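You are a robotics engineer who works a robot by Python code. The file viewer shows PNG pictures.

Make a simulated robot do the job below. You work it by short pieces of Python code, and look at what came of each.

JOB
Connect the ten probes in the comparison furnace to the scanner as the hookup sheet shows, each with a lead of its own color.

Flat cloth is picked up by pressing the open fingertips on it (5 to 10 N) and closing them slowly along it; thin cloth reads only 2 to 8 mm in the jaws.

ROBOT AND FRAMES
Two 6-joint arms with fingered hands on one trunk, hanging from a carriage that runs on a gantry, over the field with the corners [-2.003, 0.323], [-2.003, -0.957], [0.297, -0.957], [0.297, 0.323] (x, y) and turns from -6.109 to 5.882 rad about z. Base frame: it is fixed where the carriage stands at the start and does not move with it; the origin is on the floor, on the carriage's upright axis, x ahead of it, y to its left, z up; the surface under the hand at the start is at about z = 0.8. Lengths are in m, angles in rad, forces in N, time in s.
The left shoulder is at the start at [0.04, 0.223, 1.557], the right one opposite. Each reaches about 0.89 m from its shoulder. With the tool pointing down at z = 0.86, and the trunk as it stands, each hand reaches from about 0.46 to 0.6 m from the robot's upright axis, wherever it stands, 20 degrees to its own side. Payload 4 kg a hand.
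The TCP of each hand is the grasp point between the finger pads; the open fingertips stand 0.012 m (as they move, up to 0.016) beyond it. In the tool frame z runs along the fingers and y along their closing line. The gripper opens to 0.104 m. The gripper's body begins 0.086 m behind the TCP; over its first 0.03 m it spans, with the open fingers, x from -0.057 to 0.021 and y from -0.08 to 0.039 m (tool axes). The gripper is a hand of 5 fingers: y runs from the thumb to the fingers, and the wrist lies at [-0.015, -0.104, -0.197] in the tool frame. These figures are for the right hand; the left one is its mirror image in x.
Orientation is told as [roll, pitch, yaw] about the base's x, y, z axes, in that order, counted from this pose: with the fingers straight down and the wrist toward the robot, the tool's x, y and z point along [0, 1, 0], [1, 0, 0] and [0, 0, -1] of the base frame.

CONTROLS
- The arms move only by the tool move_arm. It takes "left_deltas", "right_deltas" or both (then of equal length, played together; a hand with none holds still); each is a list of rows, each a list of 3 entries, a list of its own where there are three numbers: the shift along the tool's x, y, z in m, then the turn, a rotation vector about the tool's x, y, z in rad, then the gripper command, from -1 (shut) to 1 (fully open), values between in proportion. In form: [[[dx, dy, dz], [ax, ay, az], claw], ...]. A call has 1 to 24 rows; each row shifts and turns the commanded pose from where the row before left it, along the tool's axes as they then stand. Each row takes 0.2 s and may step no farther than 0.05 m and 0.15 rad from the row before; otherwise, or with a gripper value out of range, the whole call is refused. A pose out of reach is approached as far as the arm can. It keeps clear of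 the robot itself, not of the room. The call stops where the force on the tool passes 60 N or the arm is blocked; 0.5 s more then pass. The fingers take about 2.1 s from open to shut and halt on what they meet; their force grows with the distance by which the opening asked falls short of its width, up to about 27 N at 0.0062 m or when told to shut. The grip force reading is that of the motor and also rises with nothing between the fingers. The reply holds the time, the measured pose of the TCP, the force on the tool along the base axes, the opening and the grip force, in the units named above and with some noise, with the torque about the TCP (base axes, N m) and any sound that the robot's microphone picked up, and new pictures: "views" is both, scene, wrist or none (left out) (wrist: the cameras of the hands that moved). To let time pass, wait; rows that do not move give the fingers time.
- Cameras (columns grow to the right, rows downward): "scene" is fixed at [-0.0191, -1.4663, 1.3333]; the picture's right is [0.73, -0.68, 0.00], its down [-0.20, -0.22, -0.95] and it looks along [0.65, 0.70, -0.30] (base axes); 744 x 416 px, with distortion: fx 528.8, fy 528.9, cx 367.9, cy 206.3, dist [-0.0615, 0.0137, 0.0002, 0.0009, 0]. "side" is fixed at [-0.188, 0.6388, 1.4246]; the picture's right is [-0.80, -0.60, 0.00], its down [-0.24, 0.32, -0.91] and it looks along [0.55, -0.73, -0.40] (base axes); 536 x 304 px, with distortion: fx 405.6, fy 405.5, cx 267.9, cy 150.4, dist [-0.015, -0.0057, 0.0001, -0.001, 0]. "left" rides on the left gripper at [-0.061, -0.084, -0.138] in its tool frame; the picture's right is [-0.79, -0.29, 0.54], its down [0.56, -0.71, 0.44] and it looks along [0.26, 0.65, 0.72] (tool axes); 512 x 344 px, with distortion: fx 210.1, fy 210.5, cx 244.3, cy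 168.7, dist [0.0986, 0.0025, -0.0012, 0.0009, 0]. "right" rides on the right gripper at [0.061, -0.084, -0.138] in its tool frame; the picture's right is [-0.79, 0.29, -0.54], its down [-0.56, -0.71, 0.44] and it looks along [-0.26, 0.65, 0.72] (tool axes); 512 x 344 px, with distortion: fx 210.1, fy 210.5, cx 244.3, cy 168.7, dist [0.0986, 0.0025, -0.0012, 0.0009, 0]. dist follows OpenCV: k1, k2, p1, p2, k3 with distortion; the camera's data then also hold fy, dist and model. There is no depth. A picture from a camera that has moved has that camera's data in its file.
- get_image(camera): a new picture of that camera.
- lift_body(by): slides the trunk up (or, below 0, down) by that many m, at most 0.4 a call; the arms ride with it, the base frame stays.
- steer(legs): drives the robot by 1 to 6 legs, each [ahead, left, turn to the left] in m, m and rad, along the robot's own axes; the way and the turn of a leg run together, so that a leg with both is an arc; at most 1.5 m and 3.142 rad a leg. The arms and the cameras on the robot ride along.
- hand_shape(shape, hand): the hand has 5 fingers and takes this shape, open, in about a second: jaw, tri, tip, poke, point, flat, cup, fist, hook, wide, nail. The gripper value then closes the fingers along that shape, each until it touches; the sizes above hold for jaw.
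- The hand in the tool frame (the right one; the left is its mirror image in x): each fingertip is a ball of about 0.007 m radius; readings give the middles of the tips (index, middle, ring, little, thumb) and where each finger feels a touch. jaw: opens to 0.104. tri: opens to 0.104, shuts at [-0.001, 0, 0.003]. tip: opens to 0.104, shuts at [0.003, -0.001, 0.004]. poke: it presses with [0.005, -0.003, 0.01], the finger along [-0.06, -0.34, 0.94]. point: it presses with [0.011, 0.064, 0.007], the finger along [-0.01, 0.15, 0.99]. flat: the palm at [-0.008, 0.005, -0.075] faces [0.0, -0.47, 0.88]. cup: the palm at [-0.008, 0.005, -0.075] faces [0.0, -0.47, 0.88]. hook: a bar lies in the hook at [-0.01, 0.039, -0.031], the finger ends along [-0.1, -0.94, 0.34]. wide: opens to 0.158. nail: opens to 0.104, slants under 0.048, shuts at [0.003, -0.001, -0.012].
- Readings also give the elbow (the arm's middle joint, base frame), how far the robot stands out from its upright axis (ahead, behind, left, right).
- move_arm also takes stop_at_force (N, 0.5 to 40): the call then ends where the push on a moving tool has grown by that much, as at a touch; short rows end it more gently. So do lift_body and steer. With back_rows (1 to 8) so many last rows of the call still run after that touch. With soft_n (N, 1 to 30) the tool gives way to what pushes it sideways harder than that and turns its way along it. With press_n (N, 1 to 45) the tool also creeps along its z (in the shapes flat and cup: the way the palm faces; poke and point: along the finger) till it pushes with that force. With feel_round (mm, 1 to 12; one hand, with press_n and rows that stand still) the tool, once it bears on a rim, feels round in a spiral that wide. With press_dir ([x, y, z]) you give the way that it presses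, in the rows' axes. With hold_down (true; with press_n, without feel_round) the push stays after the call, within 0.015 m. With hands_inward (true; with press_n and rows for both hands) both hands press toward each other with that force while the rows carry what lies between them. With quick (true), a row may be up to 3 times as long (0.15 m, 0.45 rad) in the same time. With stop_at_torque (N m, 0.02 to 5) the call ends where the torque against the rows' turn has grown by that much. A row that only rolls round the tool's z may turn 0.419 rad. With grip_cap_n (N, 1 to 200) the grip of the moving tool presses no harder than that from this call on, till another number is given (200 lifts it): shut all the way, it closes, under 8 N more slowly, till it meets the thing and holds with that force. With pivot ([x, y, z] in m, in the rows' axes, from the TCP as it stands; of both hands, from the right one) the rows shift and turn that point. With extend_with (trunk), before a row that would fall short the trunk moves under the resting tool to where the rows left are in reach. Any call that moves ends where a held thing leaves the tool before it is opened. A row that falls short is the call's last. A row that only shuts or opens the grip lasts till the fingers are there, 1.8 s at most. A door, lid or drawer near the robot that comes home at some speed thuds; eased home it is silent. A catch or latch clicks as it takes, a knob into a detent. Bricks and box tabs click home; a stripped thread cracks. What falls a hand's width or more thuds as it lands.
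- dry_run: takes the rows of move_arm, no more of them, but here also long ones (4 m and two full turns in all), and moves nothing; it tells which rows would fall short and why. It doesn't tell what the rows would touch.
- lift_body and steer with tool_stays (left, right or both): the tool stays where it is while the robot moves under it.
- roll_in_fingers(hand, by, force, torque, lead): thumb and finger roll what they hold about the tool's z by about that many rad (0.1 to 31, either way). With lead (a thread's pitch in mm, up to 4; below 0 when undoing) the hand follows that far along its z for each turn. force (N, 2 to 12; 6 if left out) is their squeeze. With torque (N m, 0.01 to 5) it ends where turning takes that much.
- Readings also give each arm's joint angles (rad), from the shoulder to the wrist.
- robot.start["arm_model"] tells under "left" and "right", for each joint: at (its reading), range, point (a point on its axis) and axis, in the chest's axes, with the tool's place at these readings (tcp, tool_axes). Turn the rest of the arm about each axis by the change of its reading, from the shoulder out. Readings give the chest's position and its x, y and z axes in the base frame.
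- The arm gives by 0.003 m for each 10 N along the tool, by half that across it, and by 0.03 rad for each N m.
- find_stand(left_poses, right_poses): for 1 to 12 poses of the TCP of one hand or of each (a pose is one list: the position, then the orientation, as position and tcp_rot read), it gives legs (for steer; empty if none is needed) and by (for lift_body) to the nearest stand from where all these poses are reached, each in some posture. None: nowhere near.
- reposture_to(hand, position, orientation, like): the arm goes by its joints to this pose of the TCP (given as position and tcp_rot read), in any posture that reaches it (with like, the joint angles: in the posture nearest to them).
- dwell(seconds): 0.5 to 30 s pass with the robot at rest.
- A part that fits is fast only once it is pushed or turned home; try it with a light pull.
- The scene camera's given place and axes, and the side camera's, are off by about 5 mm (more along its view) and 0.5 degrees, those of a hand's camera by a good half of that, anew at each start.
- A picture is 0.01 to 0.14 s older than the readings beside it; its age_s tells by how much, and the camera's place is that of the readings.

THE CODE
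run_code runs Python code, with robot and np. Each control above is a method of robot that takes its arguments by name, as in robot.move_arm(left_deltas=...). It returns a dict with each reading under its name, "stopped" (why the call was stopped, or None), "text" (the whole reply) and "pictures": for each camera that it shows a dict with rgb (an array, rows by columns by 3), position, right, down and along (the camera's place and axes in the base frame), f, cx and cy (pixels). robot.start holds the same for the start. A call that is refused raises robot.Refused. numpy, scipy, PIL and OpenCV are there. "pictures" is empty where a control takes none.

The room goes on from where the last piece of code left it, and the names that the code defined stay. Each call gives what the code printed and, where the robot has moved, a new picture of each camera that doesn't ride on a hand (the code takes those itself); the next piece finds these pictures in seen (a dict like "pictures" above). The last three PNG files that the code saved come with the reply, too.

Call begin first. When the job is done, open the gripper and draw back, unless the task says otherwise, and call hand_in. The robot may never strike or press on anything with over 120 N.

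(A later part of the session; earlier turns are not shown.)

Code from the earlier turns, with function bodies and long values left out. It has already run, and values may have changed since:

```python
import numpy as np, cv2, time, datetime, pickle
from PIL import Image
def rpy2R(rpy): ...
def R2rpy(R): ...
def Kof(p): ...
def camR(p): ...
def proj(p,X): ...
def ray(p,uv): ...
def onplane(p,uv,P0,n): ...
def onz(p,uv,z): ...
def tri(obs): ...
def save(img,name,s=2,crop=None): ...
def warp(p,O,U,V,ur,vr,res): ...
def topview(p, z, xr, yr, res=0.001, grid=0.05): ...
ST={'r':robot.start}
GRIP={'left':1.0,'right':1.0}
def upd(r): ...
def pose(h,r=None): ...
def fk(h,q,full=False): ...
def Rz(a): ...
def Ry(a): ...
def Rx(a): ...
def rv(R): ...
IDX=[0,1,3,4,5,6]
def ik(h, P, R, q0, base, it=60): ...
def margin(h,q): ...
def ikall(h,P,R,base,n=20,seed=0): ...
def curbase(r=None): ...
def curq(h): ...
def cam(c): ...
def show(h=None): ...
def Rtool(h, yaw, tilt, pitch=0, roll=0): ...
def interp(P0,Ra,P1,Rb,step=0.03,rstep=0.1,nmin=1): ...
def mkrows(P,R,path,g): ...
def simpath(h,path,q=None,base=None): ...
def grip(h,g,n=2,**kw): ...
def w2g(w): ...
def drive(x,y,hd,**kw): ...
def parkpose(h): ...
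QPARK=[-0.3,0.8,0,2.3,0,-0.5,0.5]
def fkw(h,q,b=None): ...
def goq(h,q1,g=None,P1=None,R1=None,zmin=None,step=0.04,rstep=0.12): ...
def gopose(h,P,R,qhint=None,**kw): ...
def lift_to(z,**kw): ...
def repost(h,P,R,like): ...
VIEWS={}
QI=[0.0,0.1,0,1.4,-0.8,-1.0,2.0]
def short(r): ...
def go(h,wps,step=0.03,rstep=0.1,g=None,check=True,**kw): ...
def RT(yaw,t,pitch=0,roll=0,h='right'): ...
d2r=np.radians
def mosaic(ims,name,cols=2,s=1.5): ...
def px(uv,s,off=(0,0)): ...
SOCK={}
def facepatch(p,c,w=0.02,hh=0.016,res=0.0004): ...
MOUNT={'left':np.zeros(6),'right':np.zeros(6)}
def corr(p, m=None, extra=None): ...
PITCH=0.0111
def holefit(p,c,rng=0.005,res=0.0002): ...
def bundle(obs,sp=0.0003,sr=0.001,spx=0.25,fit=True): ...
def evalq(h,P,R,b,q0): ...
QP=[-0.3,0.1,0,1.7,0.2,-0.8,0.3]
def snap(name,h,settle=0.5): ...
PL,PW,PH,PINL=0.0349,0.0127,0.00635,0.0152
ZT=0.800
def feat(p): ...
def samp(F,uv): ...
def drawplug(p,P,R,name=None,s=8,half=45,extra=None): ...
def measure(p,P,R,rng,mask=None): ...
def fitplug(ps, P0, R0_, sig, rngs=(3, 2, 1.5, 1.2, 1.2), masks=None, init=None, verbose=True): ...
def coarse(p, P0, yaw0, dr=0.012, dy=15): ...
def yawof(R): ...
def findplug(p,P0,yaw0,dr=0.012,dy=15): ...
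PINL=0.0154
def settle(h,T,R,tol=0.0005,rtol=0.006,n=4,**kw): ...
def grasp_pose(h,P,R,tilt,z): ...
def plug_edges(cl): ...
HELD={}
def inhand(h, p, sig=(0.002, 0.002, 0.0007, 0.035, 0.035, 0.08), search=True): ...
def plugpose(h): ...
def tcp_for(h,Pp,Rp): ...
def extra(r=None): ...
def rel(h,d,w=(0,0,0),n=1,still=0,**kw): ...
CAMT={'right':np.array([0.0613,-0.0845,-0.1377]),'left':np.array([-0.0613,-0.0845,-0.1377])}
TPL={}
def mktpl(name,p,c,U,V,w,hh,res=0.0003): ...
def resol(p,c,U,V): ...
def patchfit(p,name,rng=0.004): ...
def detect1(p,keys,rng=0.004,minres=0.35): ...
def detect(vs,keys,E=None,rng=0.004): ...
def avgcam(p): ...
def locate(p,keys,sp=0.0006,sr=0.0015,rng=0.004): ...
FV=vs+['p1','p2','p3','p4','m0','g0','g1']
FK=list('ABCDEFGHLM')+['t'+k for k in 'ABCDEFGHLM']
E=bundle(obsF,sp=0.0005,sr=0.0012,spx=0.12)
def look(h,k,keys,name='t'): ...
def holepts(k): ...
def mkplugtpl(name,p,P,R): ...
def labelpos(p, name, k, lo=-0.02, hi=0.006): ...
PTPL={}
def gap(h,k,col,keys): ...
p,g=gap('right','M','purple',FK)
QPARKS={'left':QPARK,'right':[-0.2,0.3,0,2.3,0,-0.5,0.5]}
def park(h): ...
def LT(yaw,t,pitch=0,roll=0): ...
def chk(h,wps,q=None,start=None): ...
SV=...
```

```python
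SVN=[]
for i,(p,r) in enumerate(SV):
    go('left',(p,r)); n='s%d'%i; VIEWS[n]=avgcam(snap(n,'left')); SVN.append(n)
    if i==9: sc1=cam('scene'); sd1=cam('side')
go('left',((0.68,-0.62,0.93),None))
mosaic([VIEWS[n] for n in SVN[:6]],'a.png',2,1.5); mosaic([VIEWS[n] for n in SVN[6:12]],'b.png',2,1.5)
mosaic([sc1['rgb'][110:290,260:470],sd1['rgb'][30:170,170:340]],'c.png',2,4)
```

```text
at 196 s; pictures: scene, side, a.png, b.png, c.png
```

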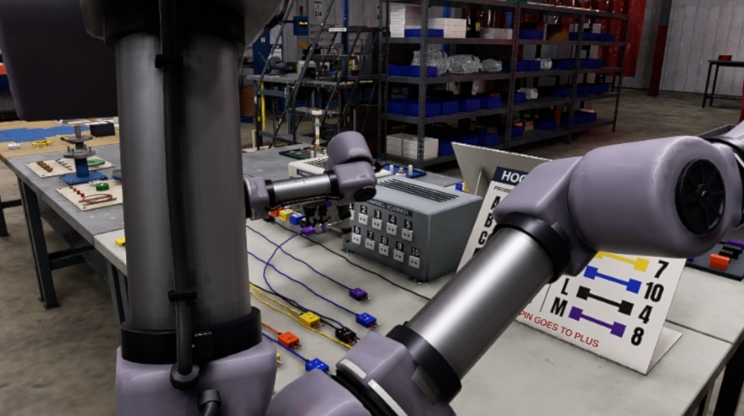

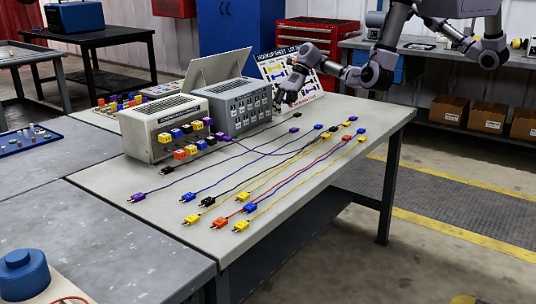

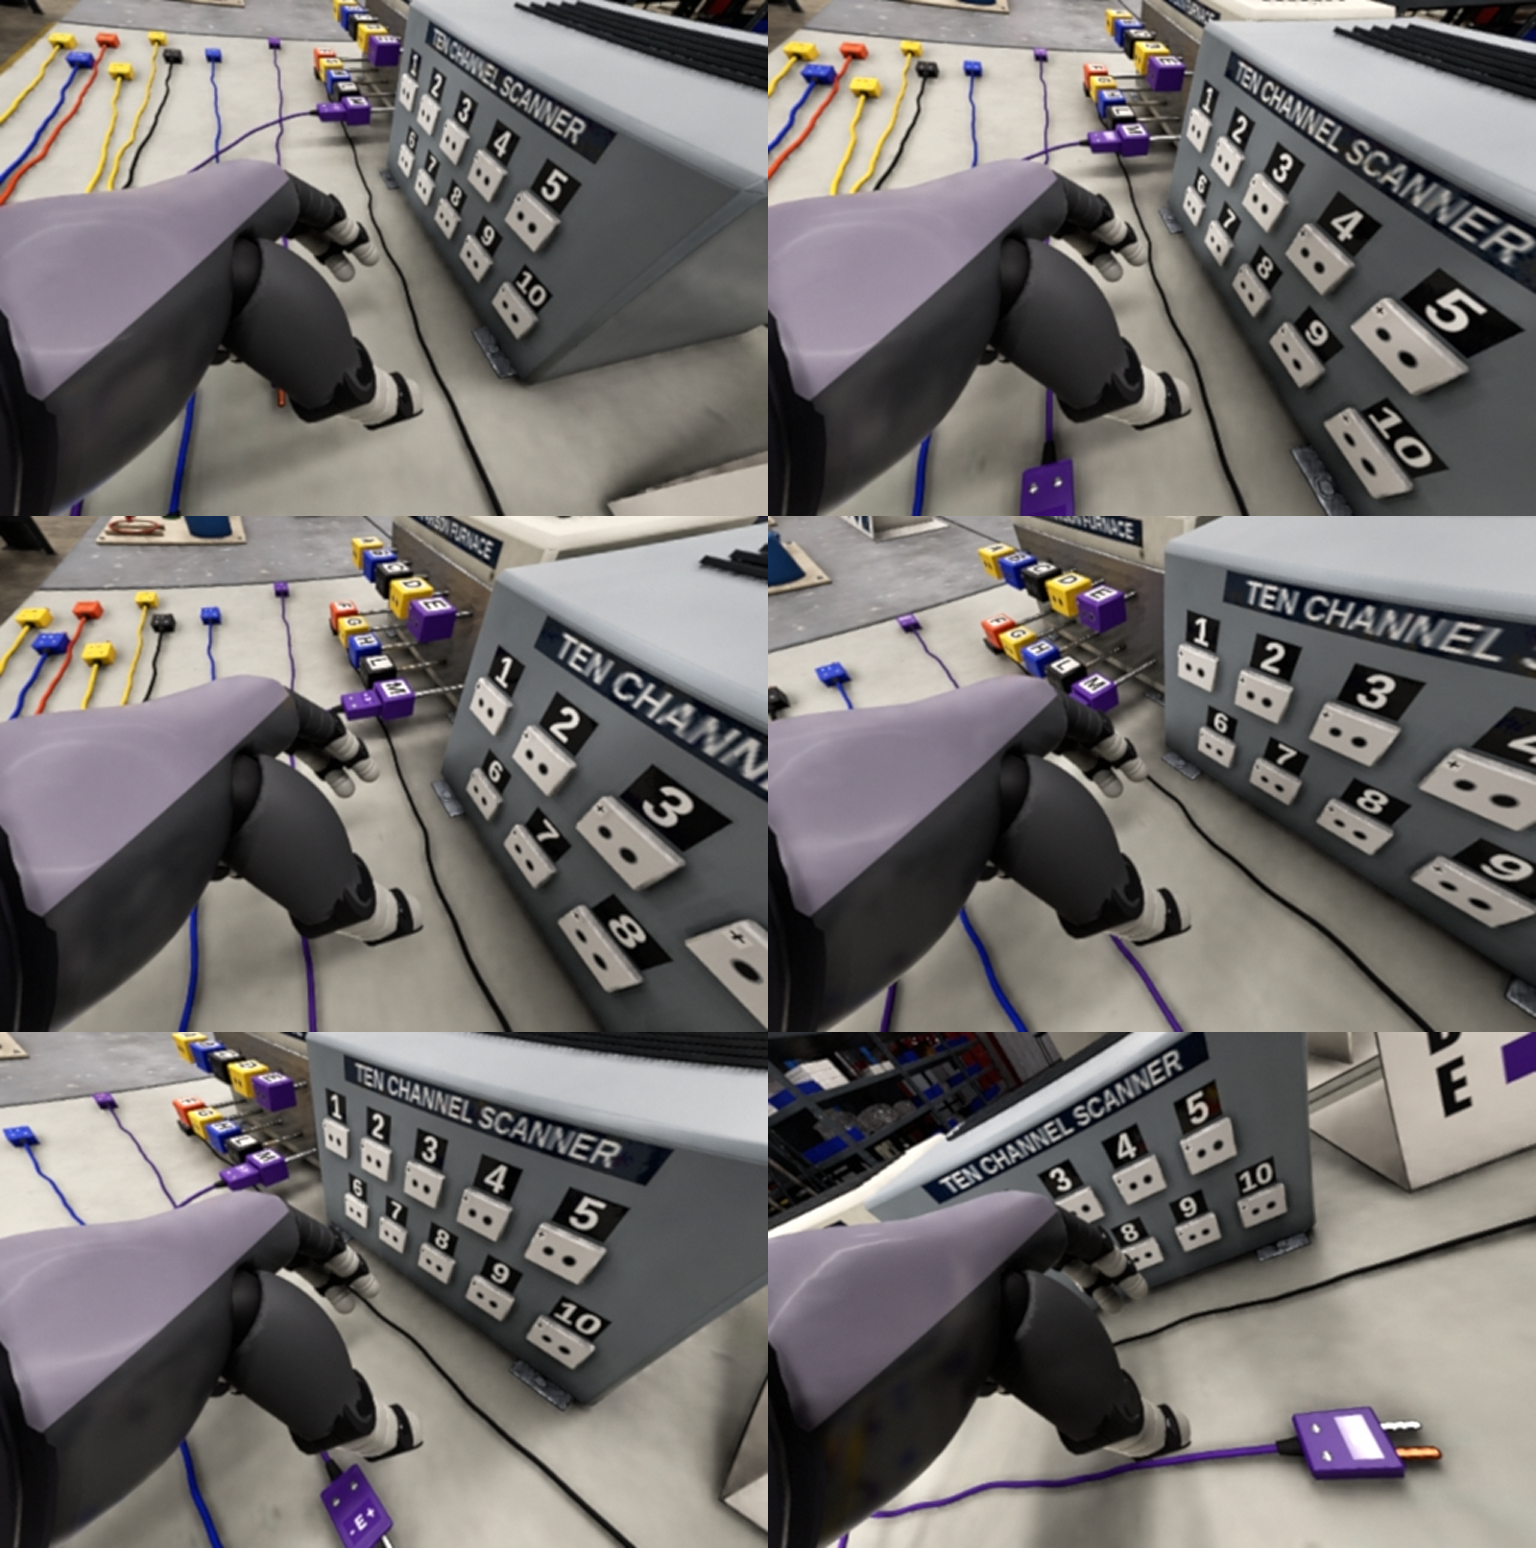

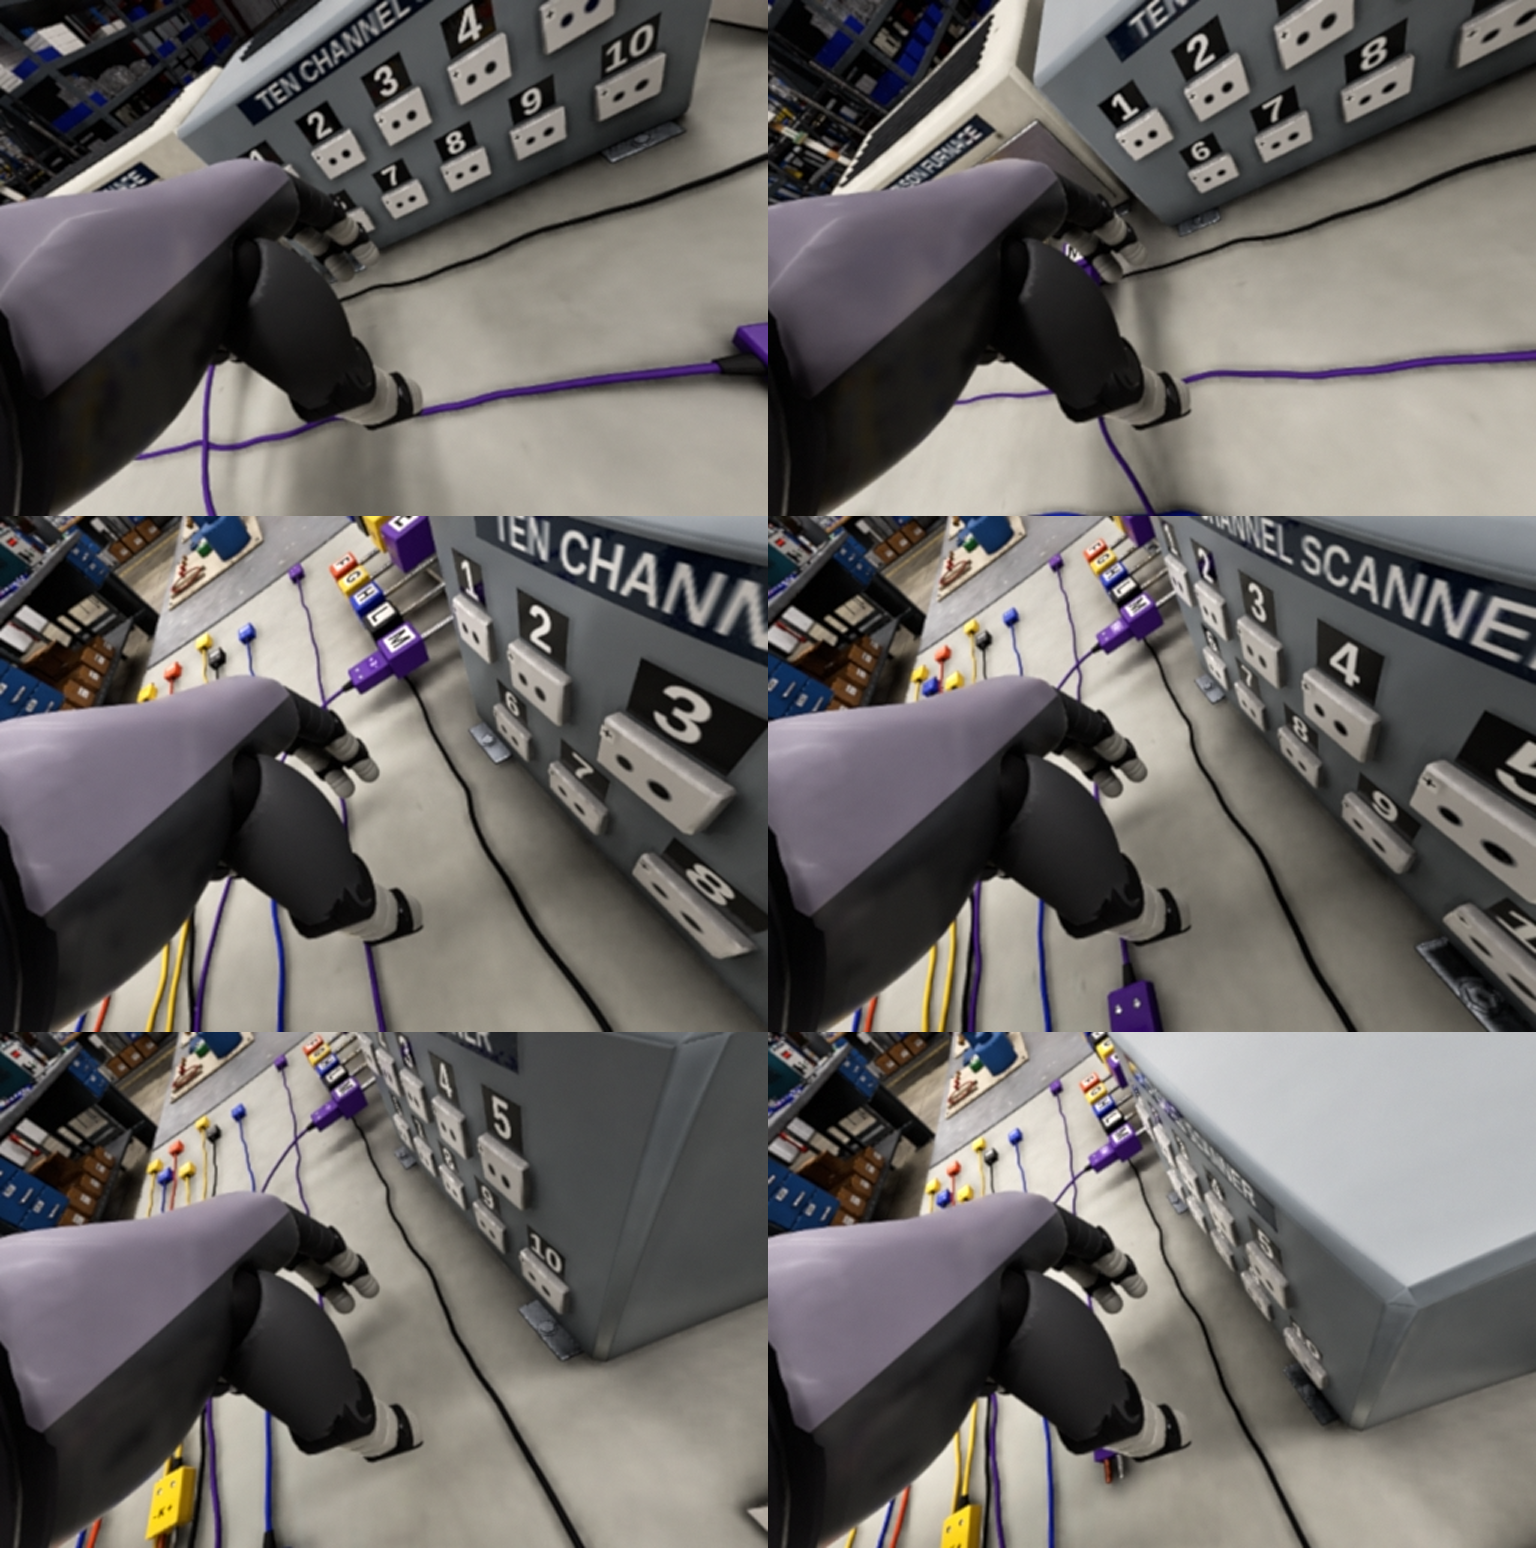

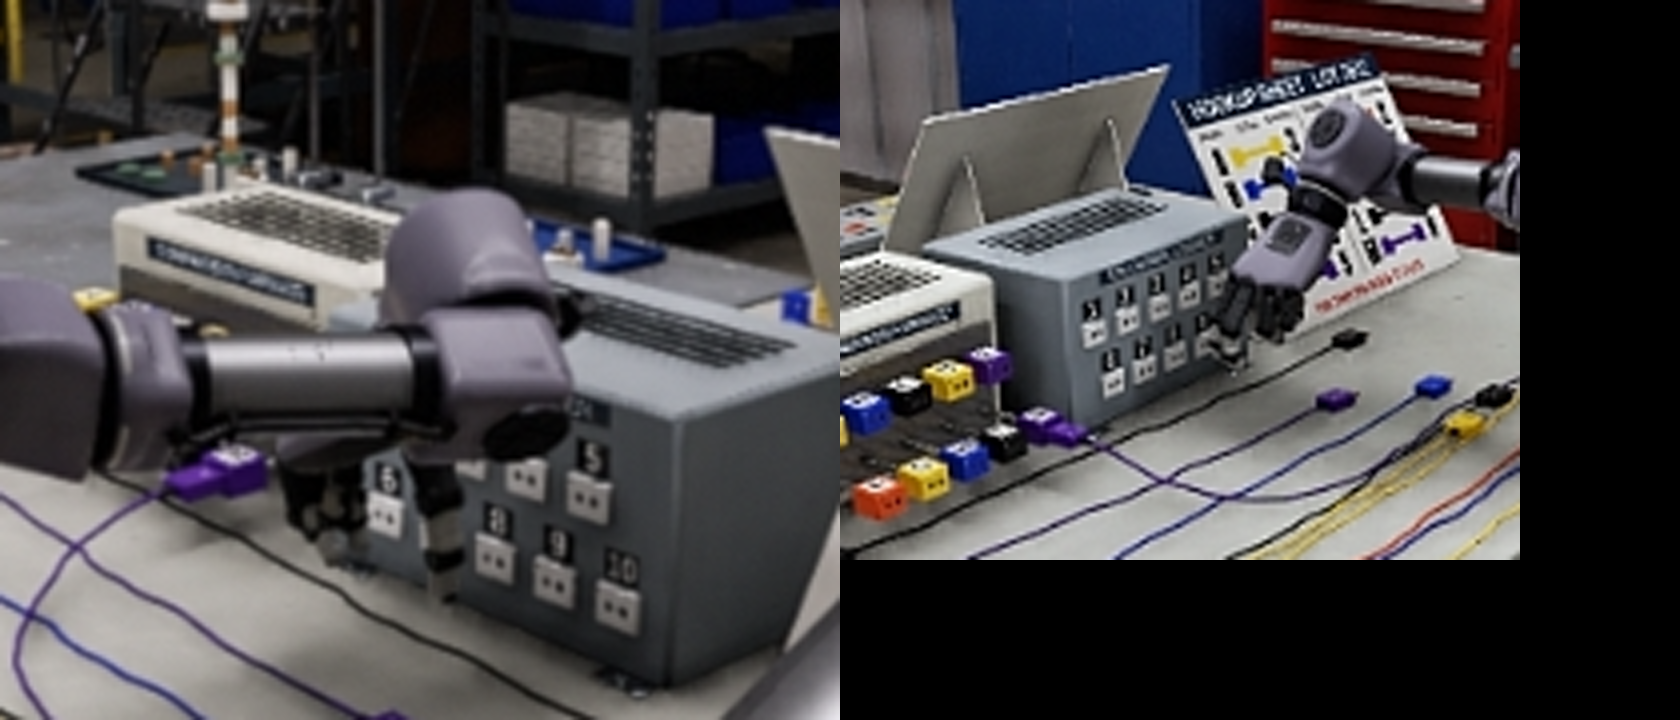

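```python
for i in range(5):
    SOCK[str(i+1)]=np.array([0.8345,-0.494-0.05*i,0.905]); SOCK[str(i+6)]=np.array([0.8345,-0.519-0.05*i,0.845])
SK=[str(i) for i in range(1,11)]
obsS=detect(SVN,SK,None,0.006); print(len(obsS))
ES=bundle(obsS,sp=0.0005,sr=0.0012,spx=0.12)
ims=[warp(corr(VIEWS[v],extra=ES.get(v)),SOCK['3']+[dx,0,0],[0,-1,0],[0,0,-1],(-.14,.16),(-.07,.09),0.0004) for v,dx in [('s4',0),('s6',0),('s4',0.004),('s6',0.004)]]
mosaic(ims,'a.png',2,1)
```

```text
66
n 66 rms px 0.02916526660985271 max 0.09965419559023303
left [-0.0004  0.0011  0.001  -0.0027 -0.001   0.0009] sd [0.0005 0.0005 0.0008 0.0014 0.0016 0.0017]
1 [ 0.833  -0.4939  0.9037] sd [0.0005 0.0004 0.0008] 6
10 [ 0.8332 -0.7188  0.8441] sd [0.0005 0.0005 0.0008] 6
2 [ 0.8329 -0.5439  0.9038] sd [0.0004 0.0004 0.0007] 7
3 [ 0.833  -0.5938  0.9039] sd [0.0004 0.0004 0.0007] 8
4 [ 0.8331 -0.6437  0.9039] sd [0.0004 0.0004 0.0007] 8
5 [ 0.833  -0.6937  0.904 ] sd [0.0004 0.0005 0.0007] 5
6 [ 0.833  -0.5189  0.8438] sd [0.0005 0.0004 0.0008] 4
7 [ 0.8331 -0.5689  0.8439] sd [0.0004 0.0004 0.0008] 7
8 [ 0.8331 -0.6188  0.8439] sd [0.0004 0.0004 0.0007] 8
9 [ 0.833  -0.6688  0.844 ] sd [0.0004 0.0004 0.0007] 7
view err rms [0.0002 0.0003 0.0003 0.0005 0.0002 0.0005]
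at 196 s; pictures: a.png
```

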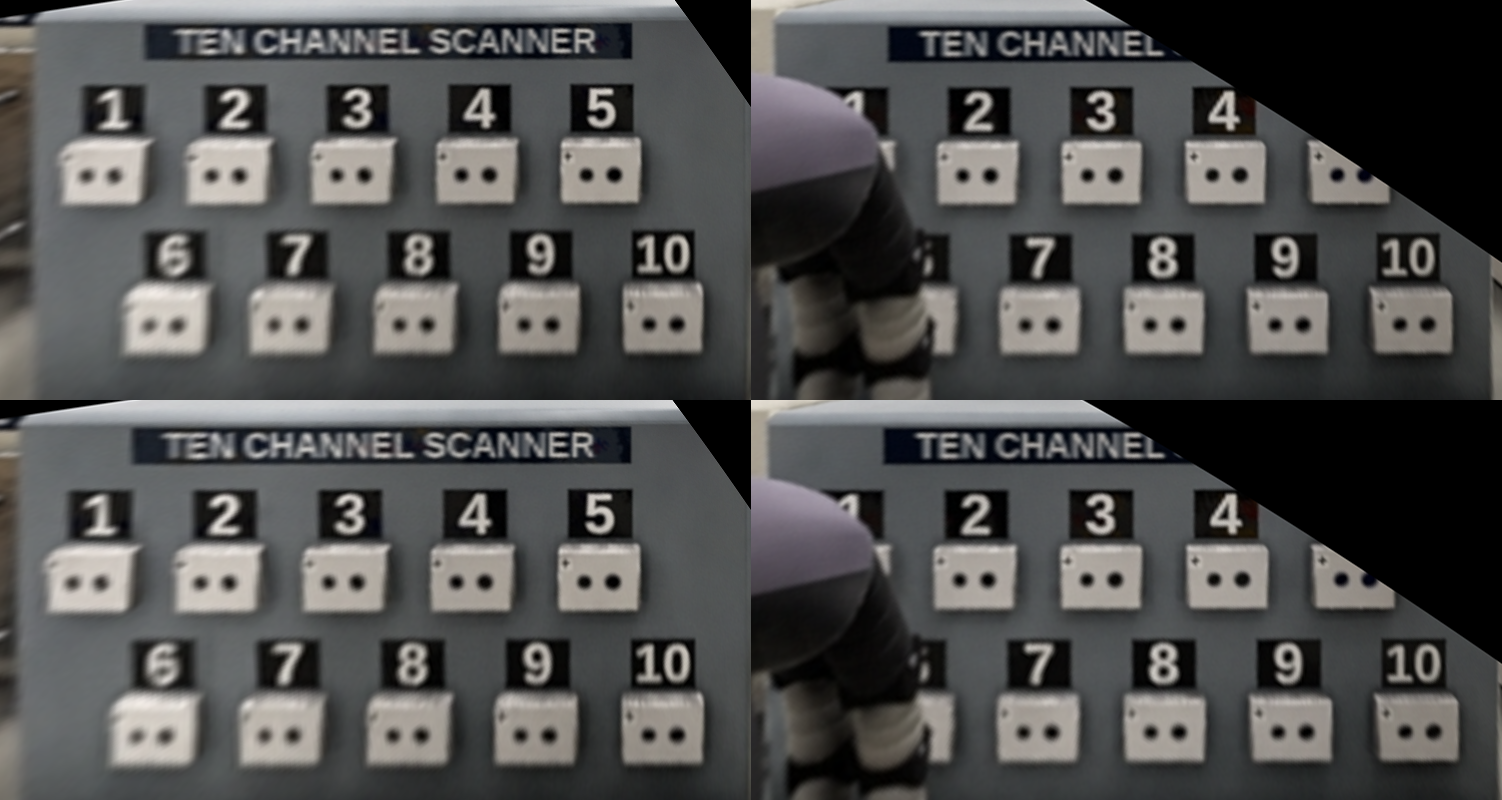

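```python
for k,v in {'1':'s7','2':'s7','3':'s3','4':'s4','5':'s4','6':'s7','7':'s7','8':'s6','9':'s6','10':'s6'}.items():
    mktpl('n'+k,corr(VIEWS[v],extra=ES.get(v)),SOCK[k]+[0.0045,0,0.0255],[0,-1,0],[0,0,-1],0.0135,0.0095)
SK=[str(i) for i in range(1,11)]+['n%d'%i for i in range(1,11)]
TPL.pop('tA',None); SOCK.pop('tA',None)
EE=dict(E); EE.update(ES)
obsA=detect(FV+SVN,FK+SK,EE); print(len(obsA))
EE=bundle(obsA,sp=0.00045,sr=0.001,spx=0.1)
pickle.dump(dict(SOCK=SOCK,MOUNT=MOUNT,TPL=TPL,PTPL=PTPL),open('cal.pkl','wb'))
```

```text
372
n 372 rms px 0.029691933993685603 max 0.11082767837223173
left [-0.0007  0.0009  0.0002 -0.002  -0.0015  0.0014] sd [0.0003 0.0003 0.0005 0.0007 0.0009 0.0008]
right [-0.0002 -0.0013  0.0018 -0.0015  0.0001 -0.0027] sd [0.0003 0.0003 0.0005 0.0006 0.0007 0.0008]
1 [ 0.8329 -0.4938  0.9045] sd [0.0002 0.0002 0.0004] 15
10 [ 0.833  -0.719   0.8447] sd [0.0003 0.0004 0.0004] 6
2 [ 0.8329 -0.5438  0.9045] sd [0.0002 0.0002 0.0004] 13
3 [ 0.8329 -0.5938  0.9046] sd [0.0002 0.0003 0.0004] 11
4 [ 0.833  -0.6438  0.9046] sd [0.0003 0.0003 0.0004] 10
5 [ 0.8329 -0.6939  0.9047] sd [0.0003 0.0003 0.0004] 6
6 [ 0.8329 -0.5188  0.8446] sd [0.0002 0.0002 0.0004] 7
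7 [ 0.833  -0.5688  0.8446] sd [0.0002 0.0002 0.0004] 9
8 [ 0.833  -0.6189  0.8446] sd [0.0003 0.0003 0.0004] 9
9 [ 0.8329 -0.6689  0.8447] sd [0.0003 0.0003 0.0004] 8
A [ 0.837  -0.164   0.9044] sd [0.0004 0.0003 0.0005] 3
B [ 0.8368 -0.2139  0.9044] sd [0.0003 0.0003 0.0004] 6
C [ 0.8368 -0.2639  0.9044] sd [0.0003 0.0003 0.0004] 8
D [ 0.8368 -0.3138  0.9045] sd [0.0002 0.0002 0.0004] 14
E [ 0.8368 -0.3638  0.9045] sd [0.0002 0.0002 0.0004] 13
F [ 0.7968 -0.1889  0.8445] sd [0.0003 0.0003 0.0004] 9
G [ 0.7969 -0.2389  0.8445] sd [0.0003 0.0003 0.0004] 11
H [ 0.7969 -0.2888  0.8445] sd [0.0002 0.0002 0.0004] 11
L [ 0.7968 -0.3388  0.8446] sd [0.0002 0.0002 0.0004] 11
M [ 0.7969 -0.3887  0.8446] sd [0.0002 0.0002 0.0004] 6
n1 [ 0.8369 -0.494   0.9303] sd [0.0002 0.0002 0.0004] 14
n10 [ 0.8369 -0.7187  0.8706] sd [0.0003 0.0004 0.0004] 7
n2 [ 0.8369 -0.5438  0.9304] sd [0.0002 0.0002 0.0004] 16
n3 [ 0.8369 -0.5939  0.9304] sd [0.0002 0.0003 0.0004] 13
n4 [ 0.8369 -0.6441  0.9305] sd [0.0003 0.0003 0.0004] 8
n5 [ 0.8369 -0.694   0.9305] sd [0.0003 0.0004 0.0004] 6
n6 [ 0.8369 -0.5189  0.8705] sd [0.0002 0.0002 0.0004] 12
n7 [ 0.8369 -0.5688  0.8706] sd [0.0002 0.0002 0.0004] 10
n8 [ 0.8369 -0.6188  0.8705] sd [0.0003 0.0003 0.0004] 11
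n9 [ 0.8369 -0.6688  0.8705] sd [0.0003 0.0003 0.0004] 8
tB [ 0.8536 -0.2134  0.9168] sd [0.0003 0.0003 0.0004] 3
tC [ 0.8536 -0.2629  0.9168] sd [0.0003 0.0003 0.0004] 6
tD [ 0.8538 -0.3134  0.9168] sd [0.0003 0.0002 0.0004] 6
tE [ 0.8538 -0.3632  0.9168] sd [0.0003 0.0002 0.0004] 4
tF [ 0.8141 -0.1888  0.8569] sd [0.0003 0.0003 0.0004] 8
tG [ 0.8143 -0.2385  0.8569] sd [0.0003 0.0003 0.0004] 11
tH [ 0.814  -0.2884  0.8569] sd [0.0002 0.0002 0.0004] 14
tL [ 0.814  -0.3383  0.8569] sd [0.0002 0.0002 0.0004] 14
tM [ 0.8132 -0.3876  0.8569] sd [0.0002 0.0002 0.0004] 15
view err rms [0.0004 0.0004 0.0004 0.0006 0.0006 0.0006]
at 196 s; pictures: none, as the robot has not moved
```

```python
lib11=r'''
GX=-0.020
YOFF={'right':0.0005,'left':0.0005}
def rel(h,d,w=(0,0,0),n=1,still=0,**kw):
    P,R=pose(h); row=[(R.T@np.array(d,float)/n).tolist(),(R.T@np.array(w,float)/n).tolist(),float(GRIP[h])]
    r=upd(robot.move_arm(**{h+'_deltas':[row]*n+[[[0,0,0],[0,0,0],float(GRIP[h])]]*still},**kw))
    if short(r): raise Exception(str(short(r)))
    return r
def view(h,name='t'):
    p=avgcam(snap(name,h)); VIEWS[name]=p; q=corr(p); R=p['tcp'][1]; q['tcp']=(p['position']-R@CAMT[h],R); return q
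def grasp_pose(h,P,R,tilt,z,gx=None):
    yw=yawof(R); Rt=Rtool(h,yw,d2r(tilt)); T=P+Rz(yw)@[GX if gx is None else gx,0,0]+Rt[:,1]*YOFF[h]; T[2]=z; return T,Rt
PK={}
def hover(h,P,yaw,tilt=5,name='a.png',dr=0.015,dy=18,z=0.855,via=None):
    P=np.array([P[0],P[1],ZT+PH]); T,R=grasp_pose(h,P,Rz(d2r(yaw)),tilt,z,gx=-0.035)
    go(h,(via or [])+[(T+[0,0,0.03],R),(T,R)],g=-0.05)
    p=view(h,'hov'); Pp,Rp=findplug(p,P,d2r(yaw),dr,dy); PK[h]=(Pp,Rp,tilt)
    a=drawplug(p,Pp,Rp,s=7,half=50); mosaic([a,cv2.resize(p['rgb'],None,fx=2,fy=2,interpolation=cv2.INTER_CUBIC)[:, (0 if h=='right' else 300):(724 if h=='right' else 1024)]],name,2,1)
    mkplugtpl('cur',p,Pp,Rp); return Pp,Rp
def down(h,g=-0.33,shift=0.0,zmax=0.8147):
    Pp,Rp,tilt=PK[h]; T,R=grasp_pose(h,Pp,Rp,tilt,0.826); T=T+R[:,1]*shift
    go(h,(T,R),g=g,step=0.012); grip(h,g,1)
    p=view(h); Pp,Rp=findplug(p,Pp,yawof(Rp),0.003,3); PK[h]=(Pp,Rp,tilt); T,R=grasp_pose(h,Pp,Rp,tilt,0.8175); T=T+R[:,1]*shift
    rel(h,T-p['tcp'][0],rv(R@p['tcp'][1].T),n=3,stop_at_force=6)
    rel(h,[0,0,-0.008],n=8,stop_at_force=3)
    p=view(h,'pre'); r=ST['r']; z=p['tcp'][0][2]; print('down z %.4f'%z,'F',r[h+'_mean force'],'touch',r.get(h+'_touch'))
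    Pp,Rp=findplug(p,Pp,yawof(Rp),0.003,3); PK[h]=(Pp,Rp,tilt); P,R=p['tcp']; print('plug in tool',np.round(R.T@(Pp-P)*1000,1))
    PK['im']=[drawplug(p,Pp,Rp,s=6)]; PK['z']=z
    if z>zmax: Image.fromarray(PK['im'][0]).save('a.png'); raise Exception('too high')
def close(h,lift=0.03,name='a.png'):
    Pp,Rp,tilt=PK[h]
    grip(h,-1,3,grip_cap_n=200); p=view(h,'g0'); P,R=p['tcp']; r=ST['r']
    print('closed w',r[h+'_grip_width'],'gf',r[h+'_grip_force'],'z %.4f'%P[2],'F',r[h+'_mean force'],'touch',r.get(h+'_touch'))
    P=P.copy(); P[2]=(P[2]+PK['z'])/2
    HELD[h]={'prior':(R.T@(Pp-P),R.T@Rp)}
    _,_,a=inhand(h,p,sig=(0.002,0.003,0.0002,0.01,0.01,0.08)); HELD[h]['prior']=HELD[h]['est']
    if not(0.016<r[h+'_grip_width']<0.023): mosaic(PK['im']+[a],name,3,0.7); raise Exception('odd width')
    rel(h,[0,0,lift],n=max(2,int(lift/0.006))); p=view(h,'g1'); _,_,b=inhand(h,p); print('F',ST['r'][h+'_mean force'],'w',ST['r'][h+'_grip_width'])
    mosaic([cv2.resize(PK['im'][0],(720,720))]+[a,b],name,3,0.7)
'''
open('lib11.py','w').write(lib11); exec(lib11)
for b in [curbase(),(0.18,-0.95,-0.5,1.42),(0.22,-0.95,-0.55,1.42)]:
    for P,R,q0 in [((0.545,-0.97,0.812),LT(-95,5),QP),((0.545,-0.96,0.885),LT(-95,5),QP),((0.813,-0.62,0.851),LT(0,8),QI)]:
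        q,e,m,ez=evalq('left',P,R,b,q0); print(np.round(b,2),np.round(q[IDX],2),'e %.3f m %.2f'%(e,m))
Image.fromarray(topview(seen['side'],0.81,(0.3,0.9),(-1.1,0.15))).save('a.png')
```

```text
[ 0.18 -0.94 -0.35  1.42] [-0.37 -0.4   1.59 -0.65 -0.58  0.38] e 0.060 m 0.00
[ 0.18 -0.94 -0.35  1.42] [-0.41 -0.4   1.91 -0.56 -0.78  0.05] e 0.129 m 0.00
[ 0.18 -0.94 -0.35  1.42] [ 0.39  0.24  0.86 -0.45 -1.34  1.99] e 0.000 m 0.64
[ 0.18 -0.95 -0.5   1.42] [-0.43 -0.4   1.67 -0.67 -0.61  0.57] e 0.007 m 0.00
[ 0.18 -0.95 -0.5   1.42] [-0.48 -0.4   1.97 -0.56 -0.79  0.27] e 0.065 m 0.00
[ 0.18 -0.95 -0.5   1.42] [ 0.18  0.41  1.08 -0.24 -1.43  2.06] e 0.000 m 0.58
[ 0.22 -0.95 -0.55  1.42] [-0.55 -0.4   1.71 -0.76 -0.54  0.66] e 0.030 m 0.00
[ 0.22 -0.95 -0.55  1.42] [-0.61 -0.4   2.03 -0.59 -0.7   0.25] e 0.101 m 0.00
[ 0.22 -0.95 -0.55  1.42] [-0.03  0.47  1.32 -0.14 -1.51  2.15] e 0.000 m 0.49
at 196 s; pictures: a.png
```

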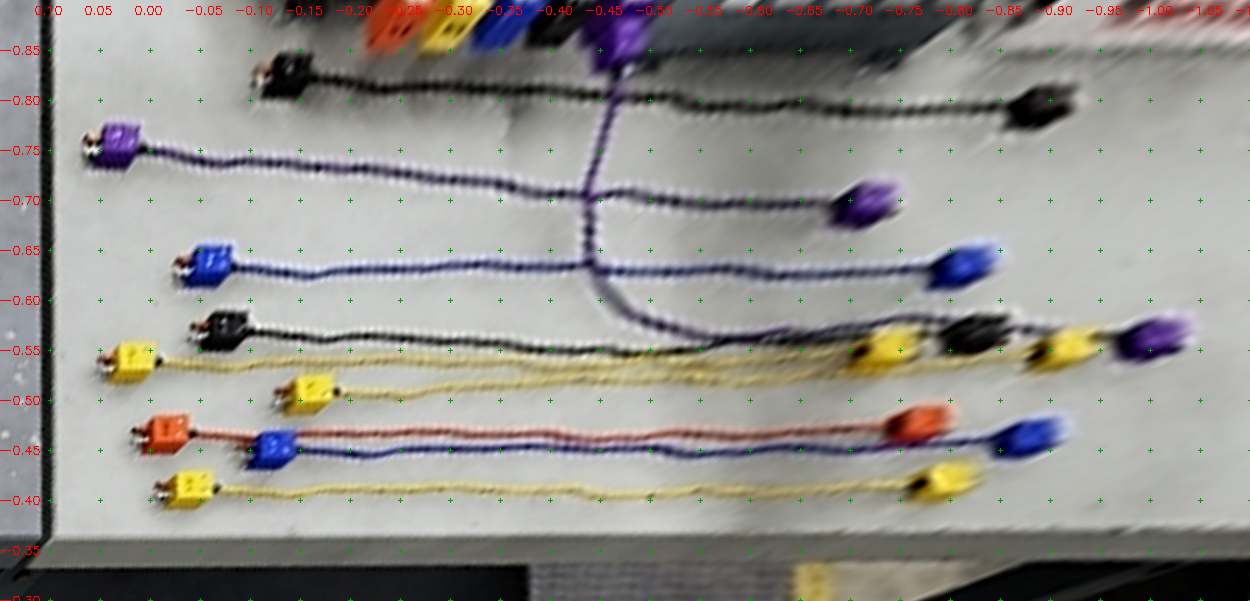

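```python
def best_stand(h,poses,xs,ys,hds,zs,top=6):
    out=[]
    for x in xs:
      for y in ys:
        for hd in hds:
          for z in zs:
            b=(x,y,hd,z); ms=[]
            for P,R,q0 in poses:
                q,e=ik(h,P,R,q0,b,40); m=min(margin(h,q),(q[3]-0.55)*0.7,abs(q[5])-0.25) if e<1e-3 else -1; ms.append(m)
                if m<0: break
            out.append((min(ms),b,np.round(ms,2)))
    out.sort(key=lambda o:-o[0])
    for o in out[:top]: print(o)
t0=time.time()
best_stand('left',[((0.545,-0.96,0.875),LT(-95,5),QP),((0.545,-0.97,0.812),LT(-95,5),QP),((0.813,-0.62,0.851),LT(0,8),QI)],[0.05,0.1,0.15,0.2],[-0.955],[-0.4,-0.55,-0.7],[1.36,1.42,1.48,1.54]); print(time.time()-t0)
```

```text
(np.float64(0.23729082556507639), (0.1, -0.955, -0.7, 1.36), array([0.24, 0.25, 0.39]))
(np.float64(0.16790870817492867), (0.1, -0.955, -0.7, 1.42), array([0.28, 0.29, 0.17]))
(np.float64(0.1503341064366636), (0.15, -0.955, -0.7, 1.48), array([0.2 , 0.24, 0.15]))
(np.float64(0.13374626972216186), (0.15, -0.955, -0.7, 1.42), array([0.13, 0.18, 0.4 ]))
(np.float64(0.10140177575552234), (0.05, -0.955, -0.7, 1.36), array([0.4 , 0.37, 0.1 ]))
(np.float64(0.09054320006181332), (0.2, -0.955, -0.7, 1.48), array([0.09, 0.17, 0.36]))
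1.35866379737854
at 196 s; pictures: none, as the robot has not moved
```

```python
go('left',((0.66,-0.62,0.98),LT(-40,8)))
drive(0.12,-0.953,-0.7); lift_to(1.40); show()
Pp,Rp=hover('left',(0.544,-0.988),-95,tilt=7); show('left')
```

```text
left P [0.6836, -0.8122, 0.9585] rpy [-0.136, 0.0, 0.531] F [0.3, -0.1, -0.2] w 0.0681 gf 0.1 q [-0.414, 0.569, 0.0, 2.107, -0.124, -1.464, 1.574]
right P [0.3208, -1.5046, 1.1875] rpy [0.336, -0.913, -0.896] F [0.0, -0.2, 0.2] w 0.0381 gf 0.0 q [-0.195, 0.304, 0.0, 2.3, 0.014, -0.508, 0.489]
base [ 0.1206 -0.9526 -0.698   1.4027] t 200.9
fit d mm [-0.16 -1.18 -0.  ] deg [0. 0. 0.] med px 0.21 inl 0.74
plug [ 0.5439 -0.9886  0.8063] yaw -98.0 score 0.62
left P [0.5477, -0.9552, 0.8535] rpy [-0.121, -0.001, -0.089] F [-0.5, -0.4, -0.6] w 0.0484 gf 0.0 q [-0.464, -0.15, 0.0, 1.951, -0.443, -0.89, 0.717]
base [ 0.1206 -0.9526 -0.698   1.4027] t 203.6
at 204 s; pictures: scene, side, a.png
```

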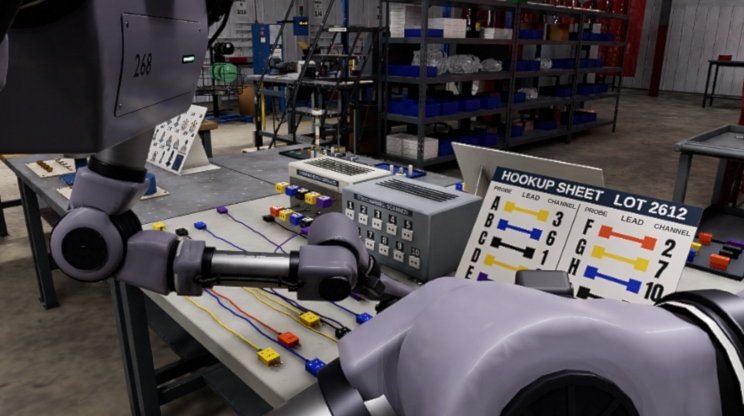

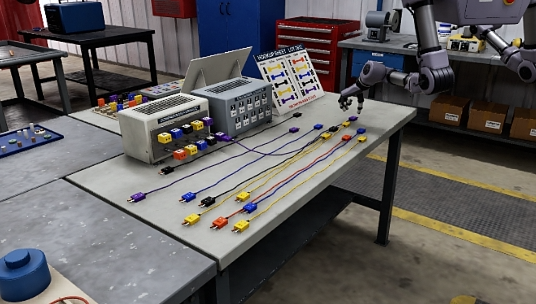

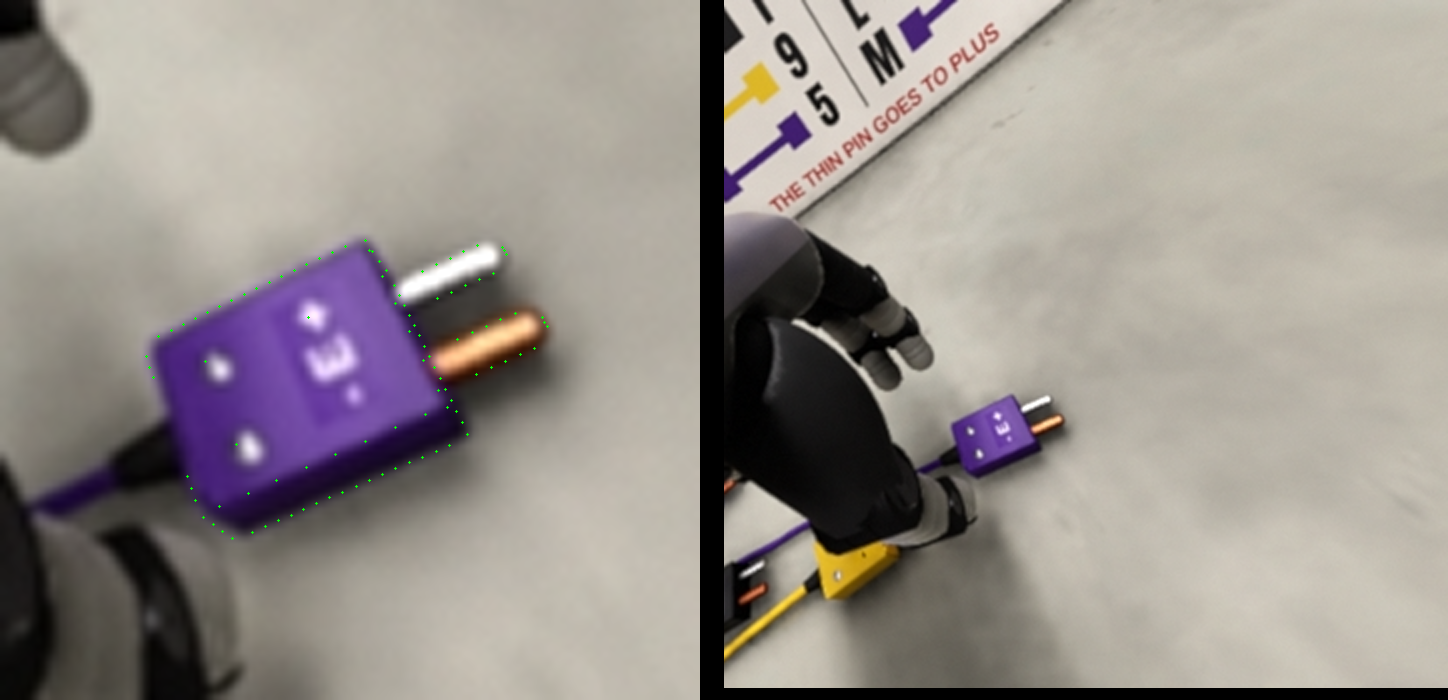

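```python
down('left'); close('left'); show('left')
```

```text
fit d mm [-0.08 -0.36 -0.  ] deg [0.  0.  0.4] med px 0.31 inl 0.59
plug [ 0.5427 -0.9875  0.8063] yaw -97.6 score 0.46
STOPPED: stopped in row 8 (left hand): the force on the tool changed by as much as was asked; the commanded pose now lies on the row's line, as far along as the tool got
down z 0.8129 F [-0.11, -0.49, 0.66] touch [None, [0.0144, 0.0229, 0.0121], None, None, None]
fit d mm [-0.72 -0.28 -0.  ] deg [ 0.  -0.  -0.7] med px 0.19 inl 0.75
plug [ 0.5433 -0.9887  0.8063] yaw -98.3 score 0.49
plug in tool [-21.1   0.    9.1]
closed w 0.0183 gf 27.1 z 0.8128 F [0.71, -0.43, 1.06] touch [[-0.0073, 0.0126, 0.0037], [0.0106, 0.0134, 0.0044], None, None, [0.0016, -0.0127, 0.0036]]
fit d mm [-0.47  0.17 -0.  ] deg [ 0.   0.  -0.8] med px 0.23 inl 0.73
tips in tool mm [-36.05  -0.22  10.88]
fit d mm [ 0.53 -0.23 -0.07] deg [0.  1.7 2.3] med px 0.16 inl 0.85
tips in tool mm [-36.42   0.87  12.02]
F [-0.05, -0.1, -0.45] w 0.0187
left P [0.5459, -0.9658, 0.8426] rpy [-0.121, 0.0, -0.139] F [0.5, -0.2, 0.3] w 0.0187 gf 26.7 q [-0.443, -0.157, 0.0, 1.911, -0.422, -0.859, 0.668]
base [ 0.1206 -0.9526 -0.698   1.4027] t 213.1
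at 213 s; pictures: scene, side, a.png
```

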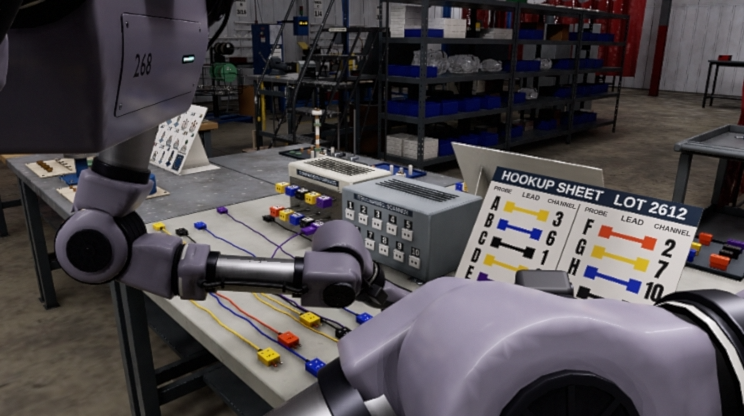

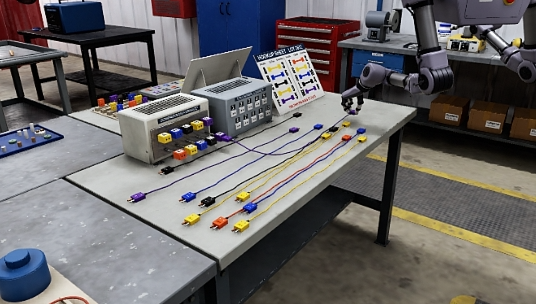

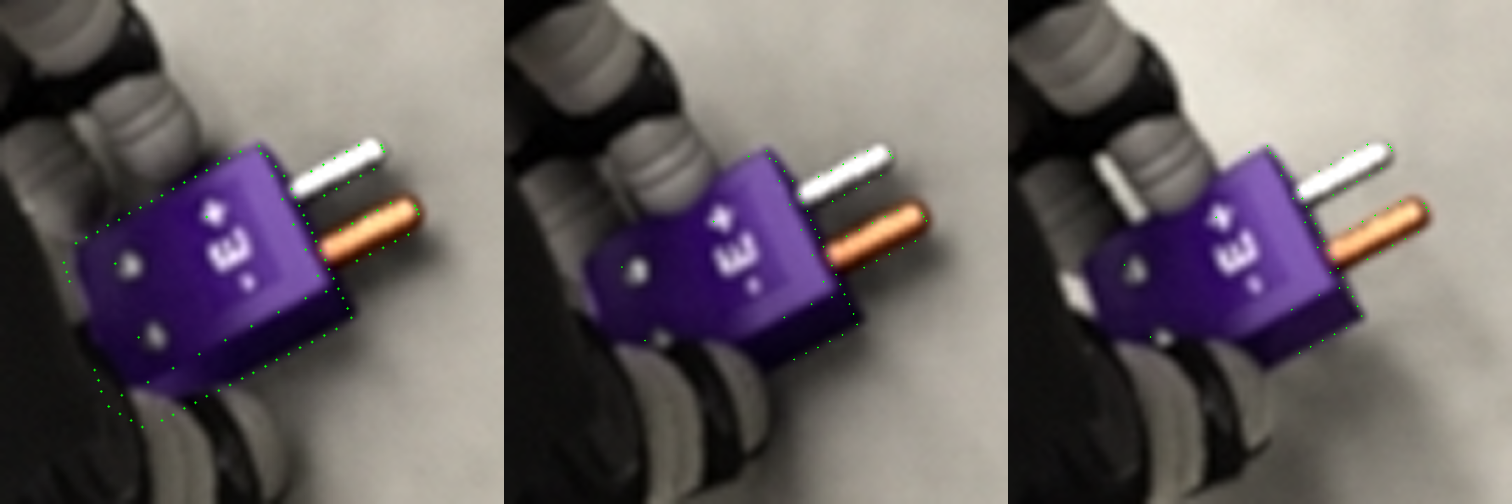

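```python
lib12=r'''
SIGH=(0.002,0.002,0.0004,0.015,0.012,0.08)
def look(h,k,keys,name='t'):
    p=locate(snap(name,h),keys); P1,R1,im=inhand(h,p,SIGH); tip=P1+R1@[PINL,0,0]-SOCK[k]
    print('tip-hole mm',np.round(tip*1000,2),'deg',np.round(np.degrees(rv(R1)),1),'F',ST['r'].get(h+'_mean force'))
    return p,P1,R1,tip,im
def holepts(k): return np.array([SOCK[k]+[0,s*PITCH/2+r*np.cos(a),r*np.sin(a)] for s,r in((1,.0024),(-1,.0028)) for a in np.arange(0,6.28,0.5)])
def standoff(h,k,d=0.05): return tcp_for(h,SOCK[k]+[-d-PINL,0,0],np.eye(3))
'''
open('lib12.py','w').write(lib12); exec(lib12)
p=view('left'); inhand('left',p,SIGH)
T,R=standoff('left','8',0.055)
W=[((0.55,-0.94,0.90),LT(-95,7)),((0.62,-0.80,0.93),LT(-60,7)),((0.70,-0.65,0.91),LT(-10,7)),(T+[-0.005,0,0.015],R),(T,R)]
chk('left',W); go('left',W,step=0.018,rstep=0.08)
p,P1,R1,tip,im=look('left','8',SK+FK); show('left')
mosaic([im,cv2.resize(p['rgb'],None,fx=2,fy=2,interpolation=cv2.INTER_CUBIC)[:,300:]],'a.png',2,1)
```

```text
fit d mm [ 0.53 -0.31 -0.02] deg [0.1 0.2 2.3] med px 0.24 inl 0.73
tips in tool mm [-36.55   0.81  11.08]
[ 0.55 -0.94  0.9 ] [-0.48 -0.12  2.13 -0.38 -1.04  0.65] err 0.0000 marg 0.25 j6 0.90
[ 0.62 -0.8   0.93] [-0.57  0.42  2.16 -0.29 -1.38  1.56] err 0.0000 marg 0.32 j6 1.06
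[ 0.7  -0.65  0.91] [-0.48  0.84  1.83  0.22 -1.64  2.4 ] err 0.0000 marg 0.36 j6 1.41
[ 0.7353 -0.6189  0.8661] [-0.28  0.74  1.49  0.18 -1.56  2.33] err 0.0000 marg 0.38 j6 1.56
[ 0.7403 -0.6189  0.8511] [-0.23  0.7   1.41  0.14 -1.52  2.3 ] err 0.0000 marg 0.48 j6 1.52
locate ['2', '3', '4', '8', '9', 'n4', 'n7', 'n8', 'n9'] shift mm [0.2 0.  1.3] turn [-0.0014  0.0006  0.0001] res px 0.12
fit d mm [ 0.56  0.31 -0.02] deg [0.  0.3 2.6] med px 0.25 inl 0.89
tips in tool mm [-36.58   1.58  11.11]
tip-hole mm [-56.5    1.52  -0.1 ] deg [ 0.2 -0.   0.3] F [-0.16, -0.01, 0.13]
left P [0.7388, -0.6182, 0.85] rpy [-0.124, -0.001, 1.551] F [1.3, 0.4, -1.0] w 0.0184 gf 26.9 q [-0.239, 0.702, 0.0, 1.417, 0.138, -1.527, 2.309]
base [ 0.1206 -0.9526 -0.698   1.4027] t 220.7
at 221 s; pictures: scene, side, a.png
```

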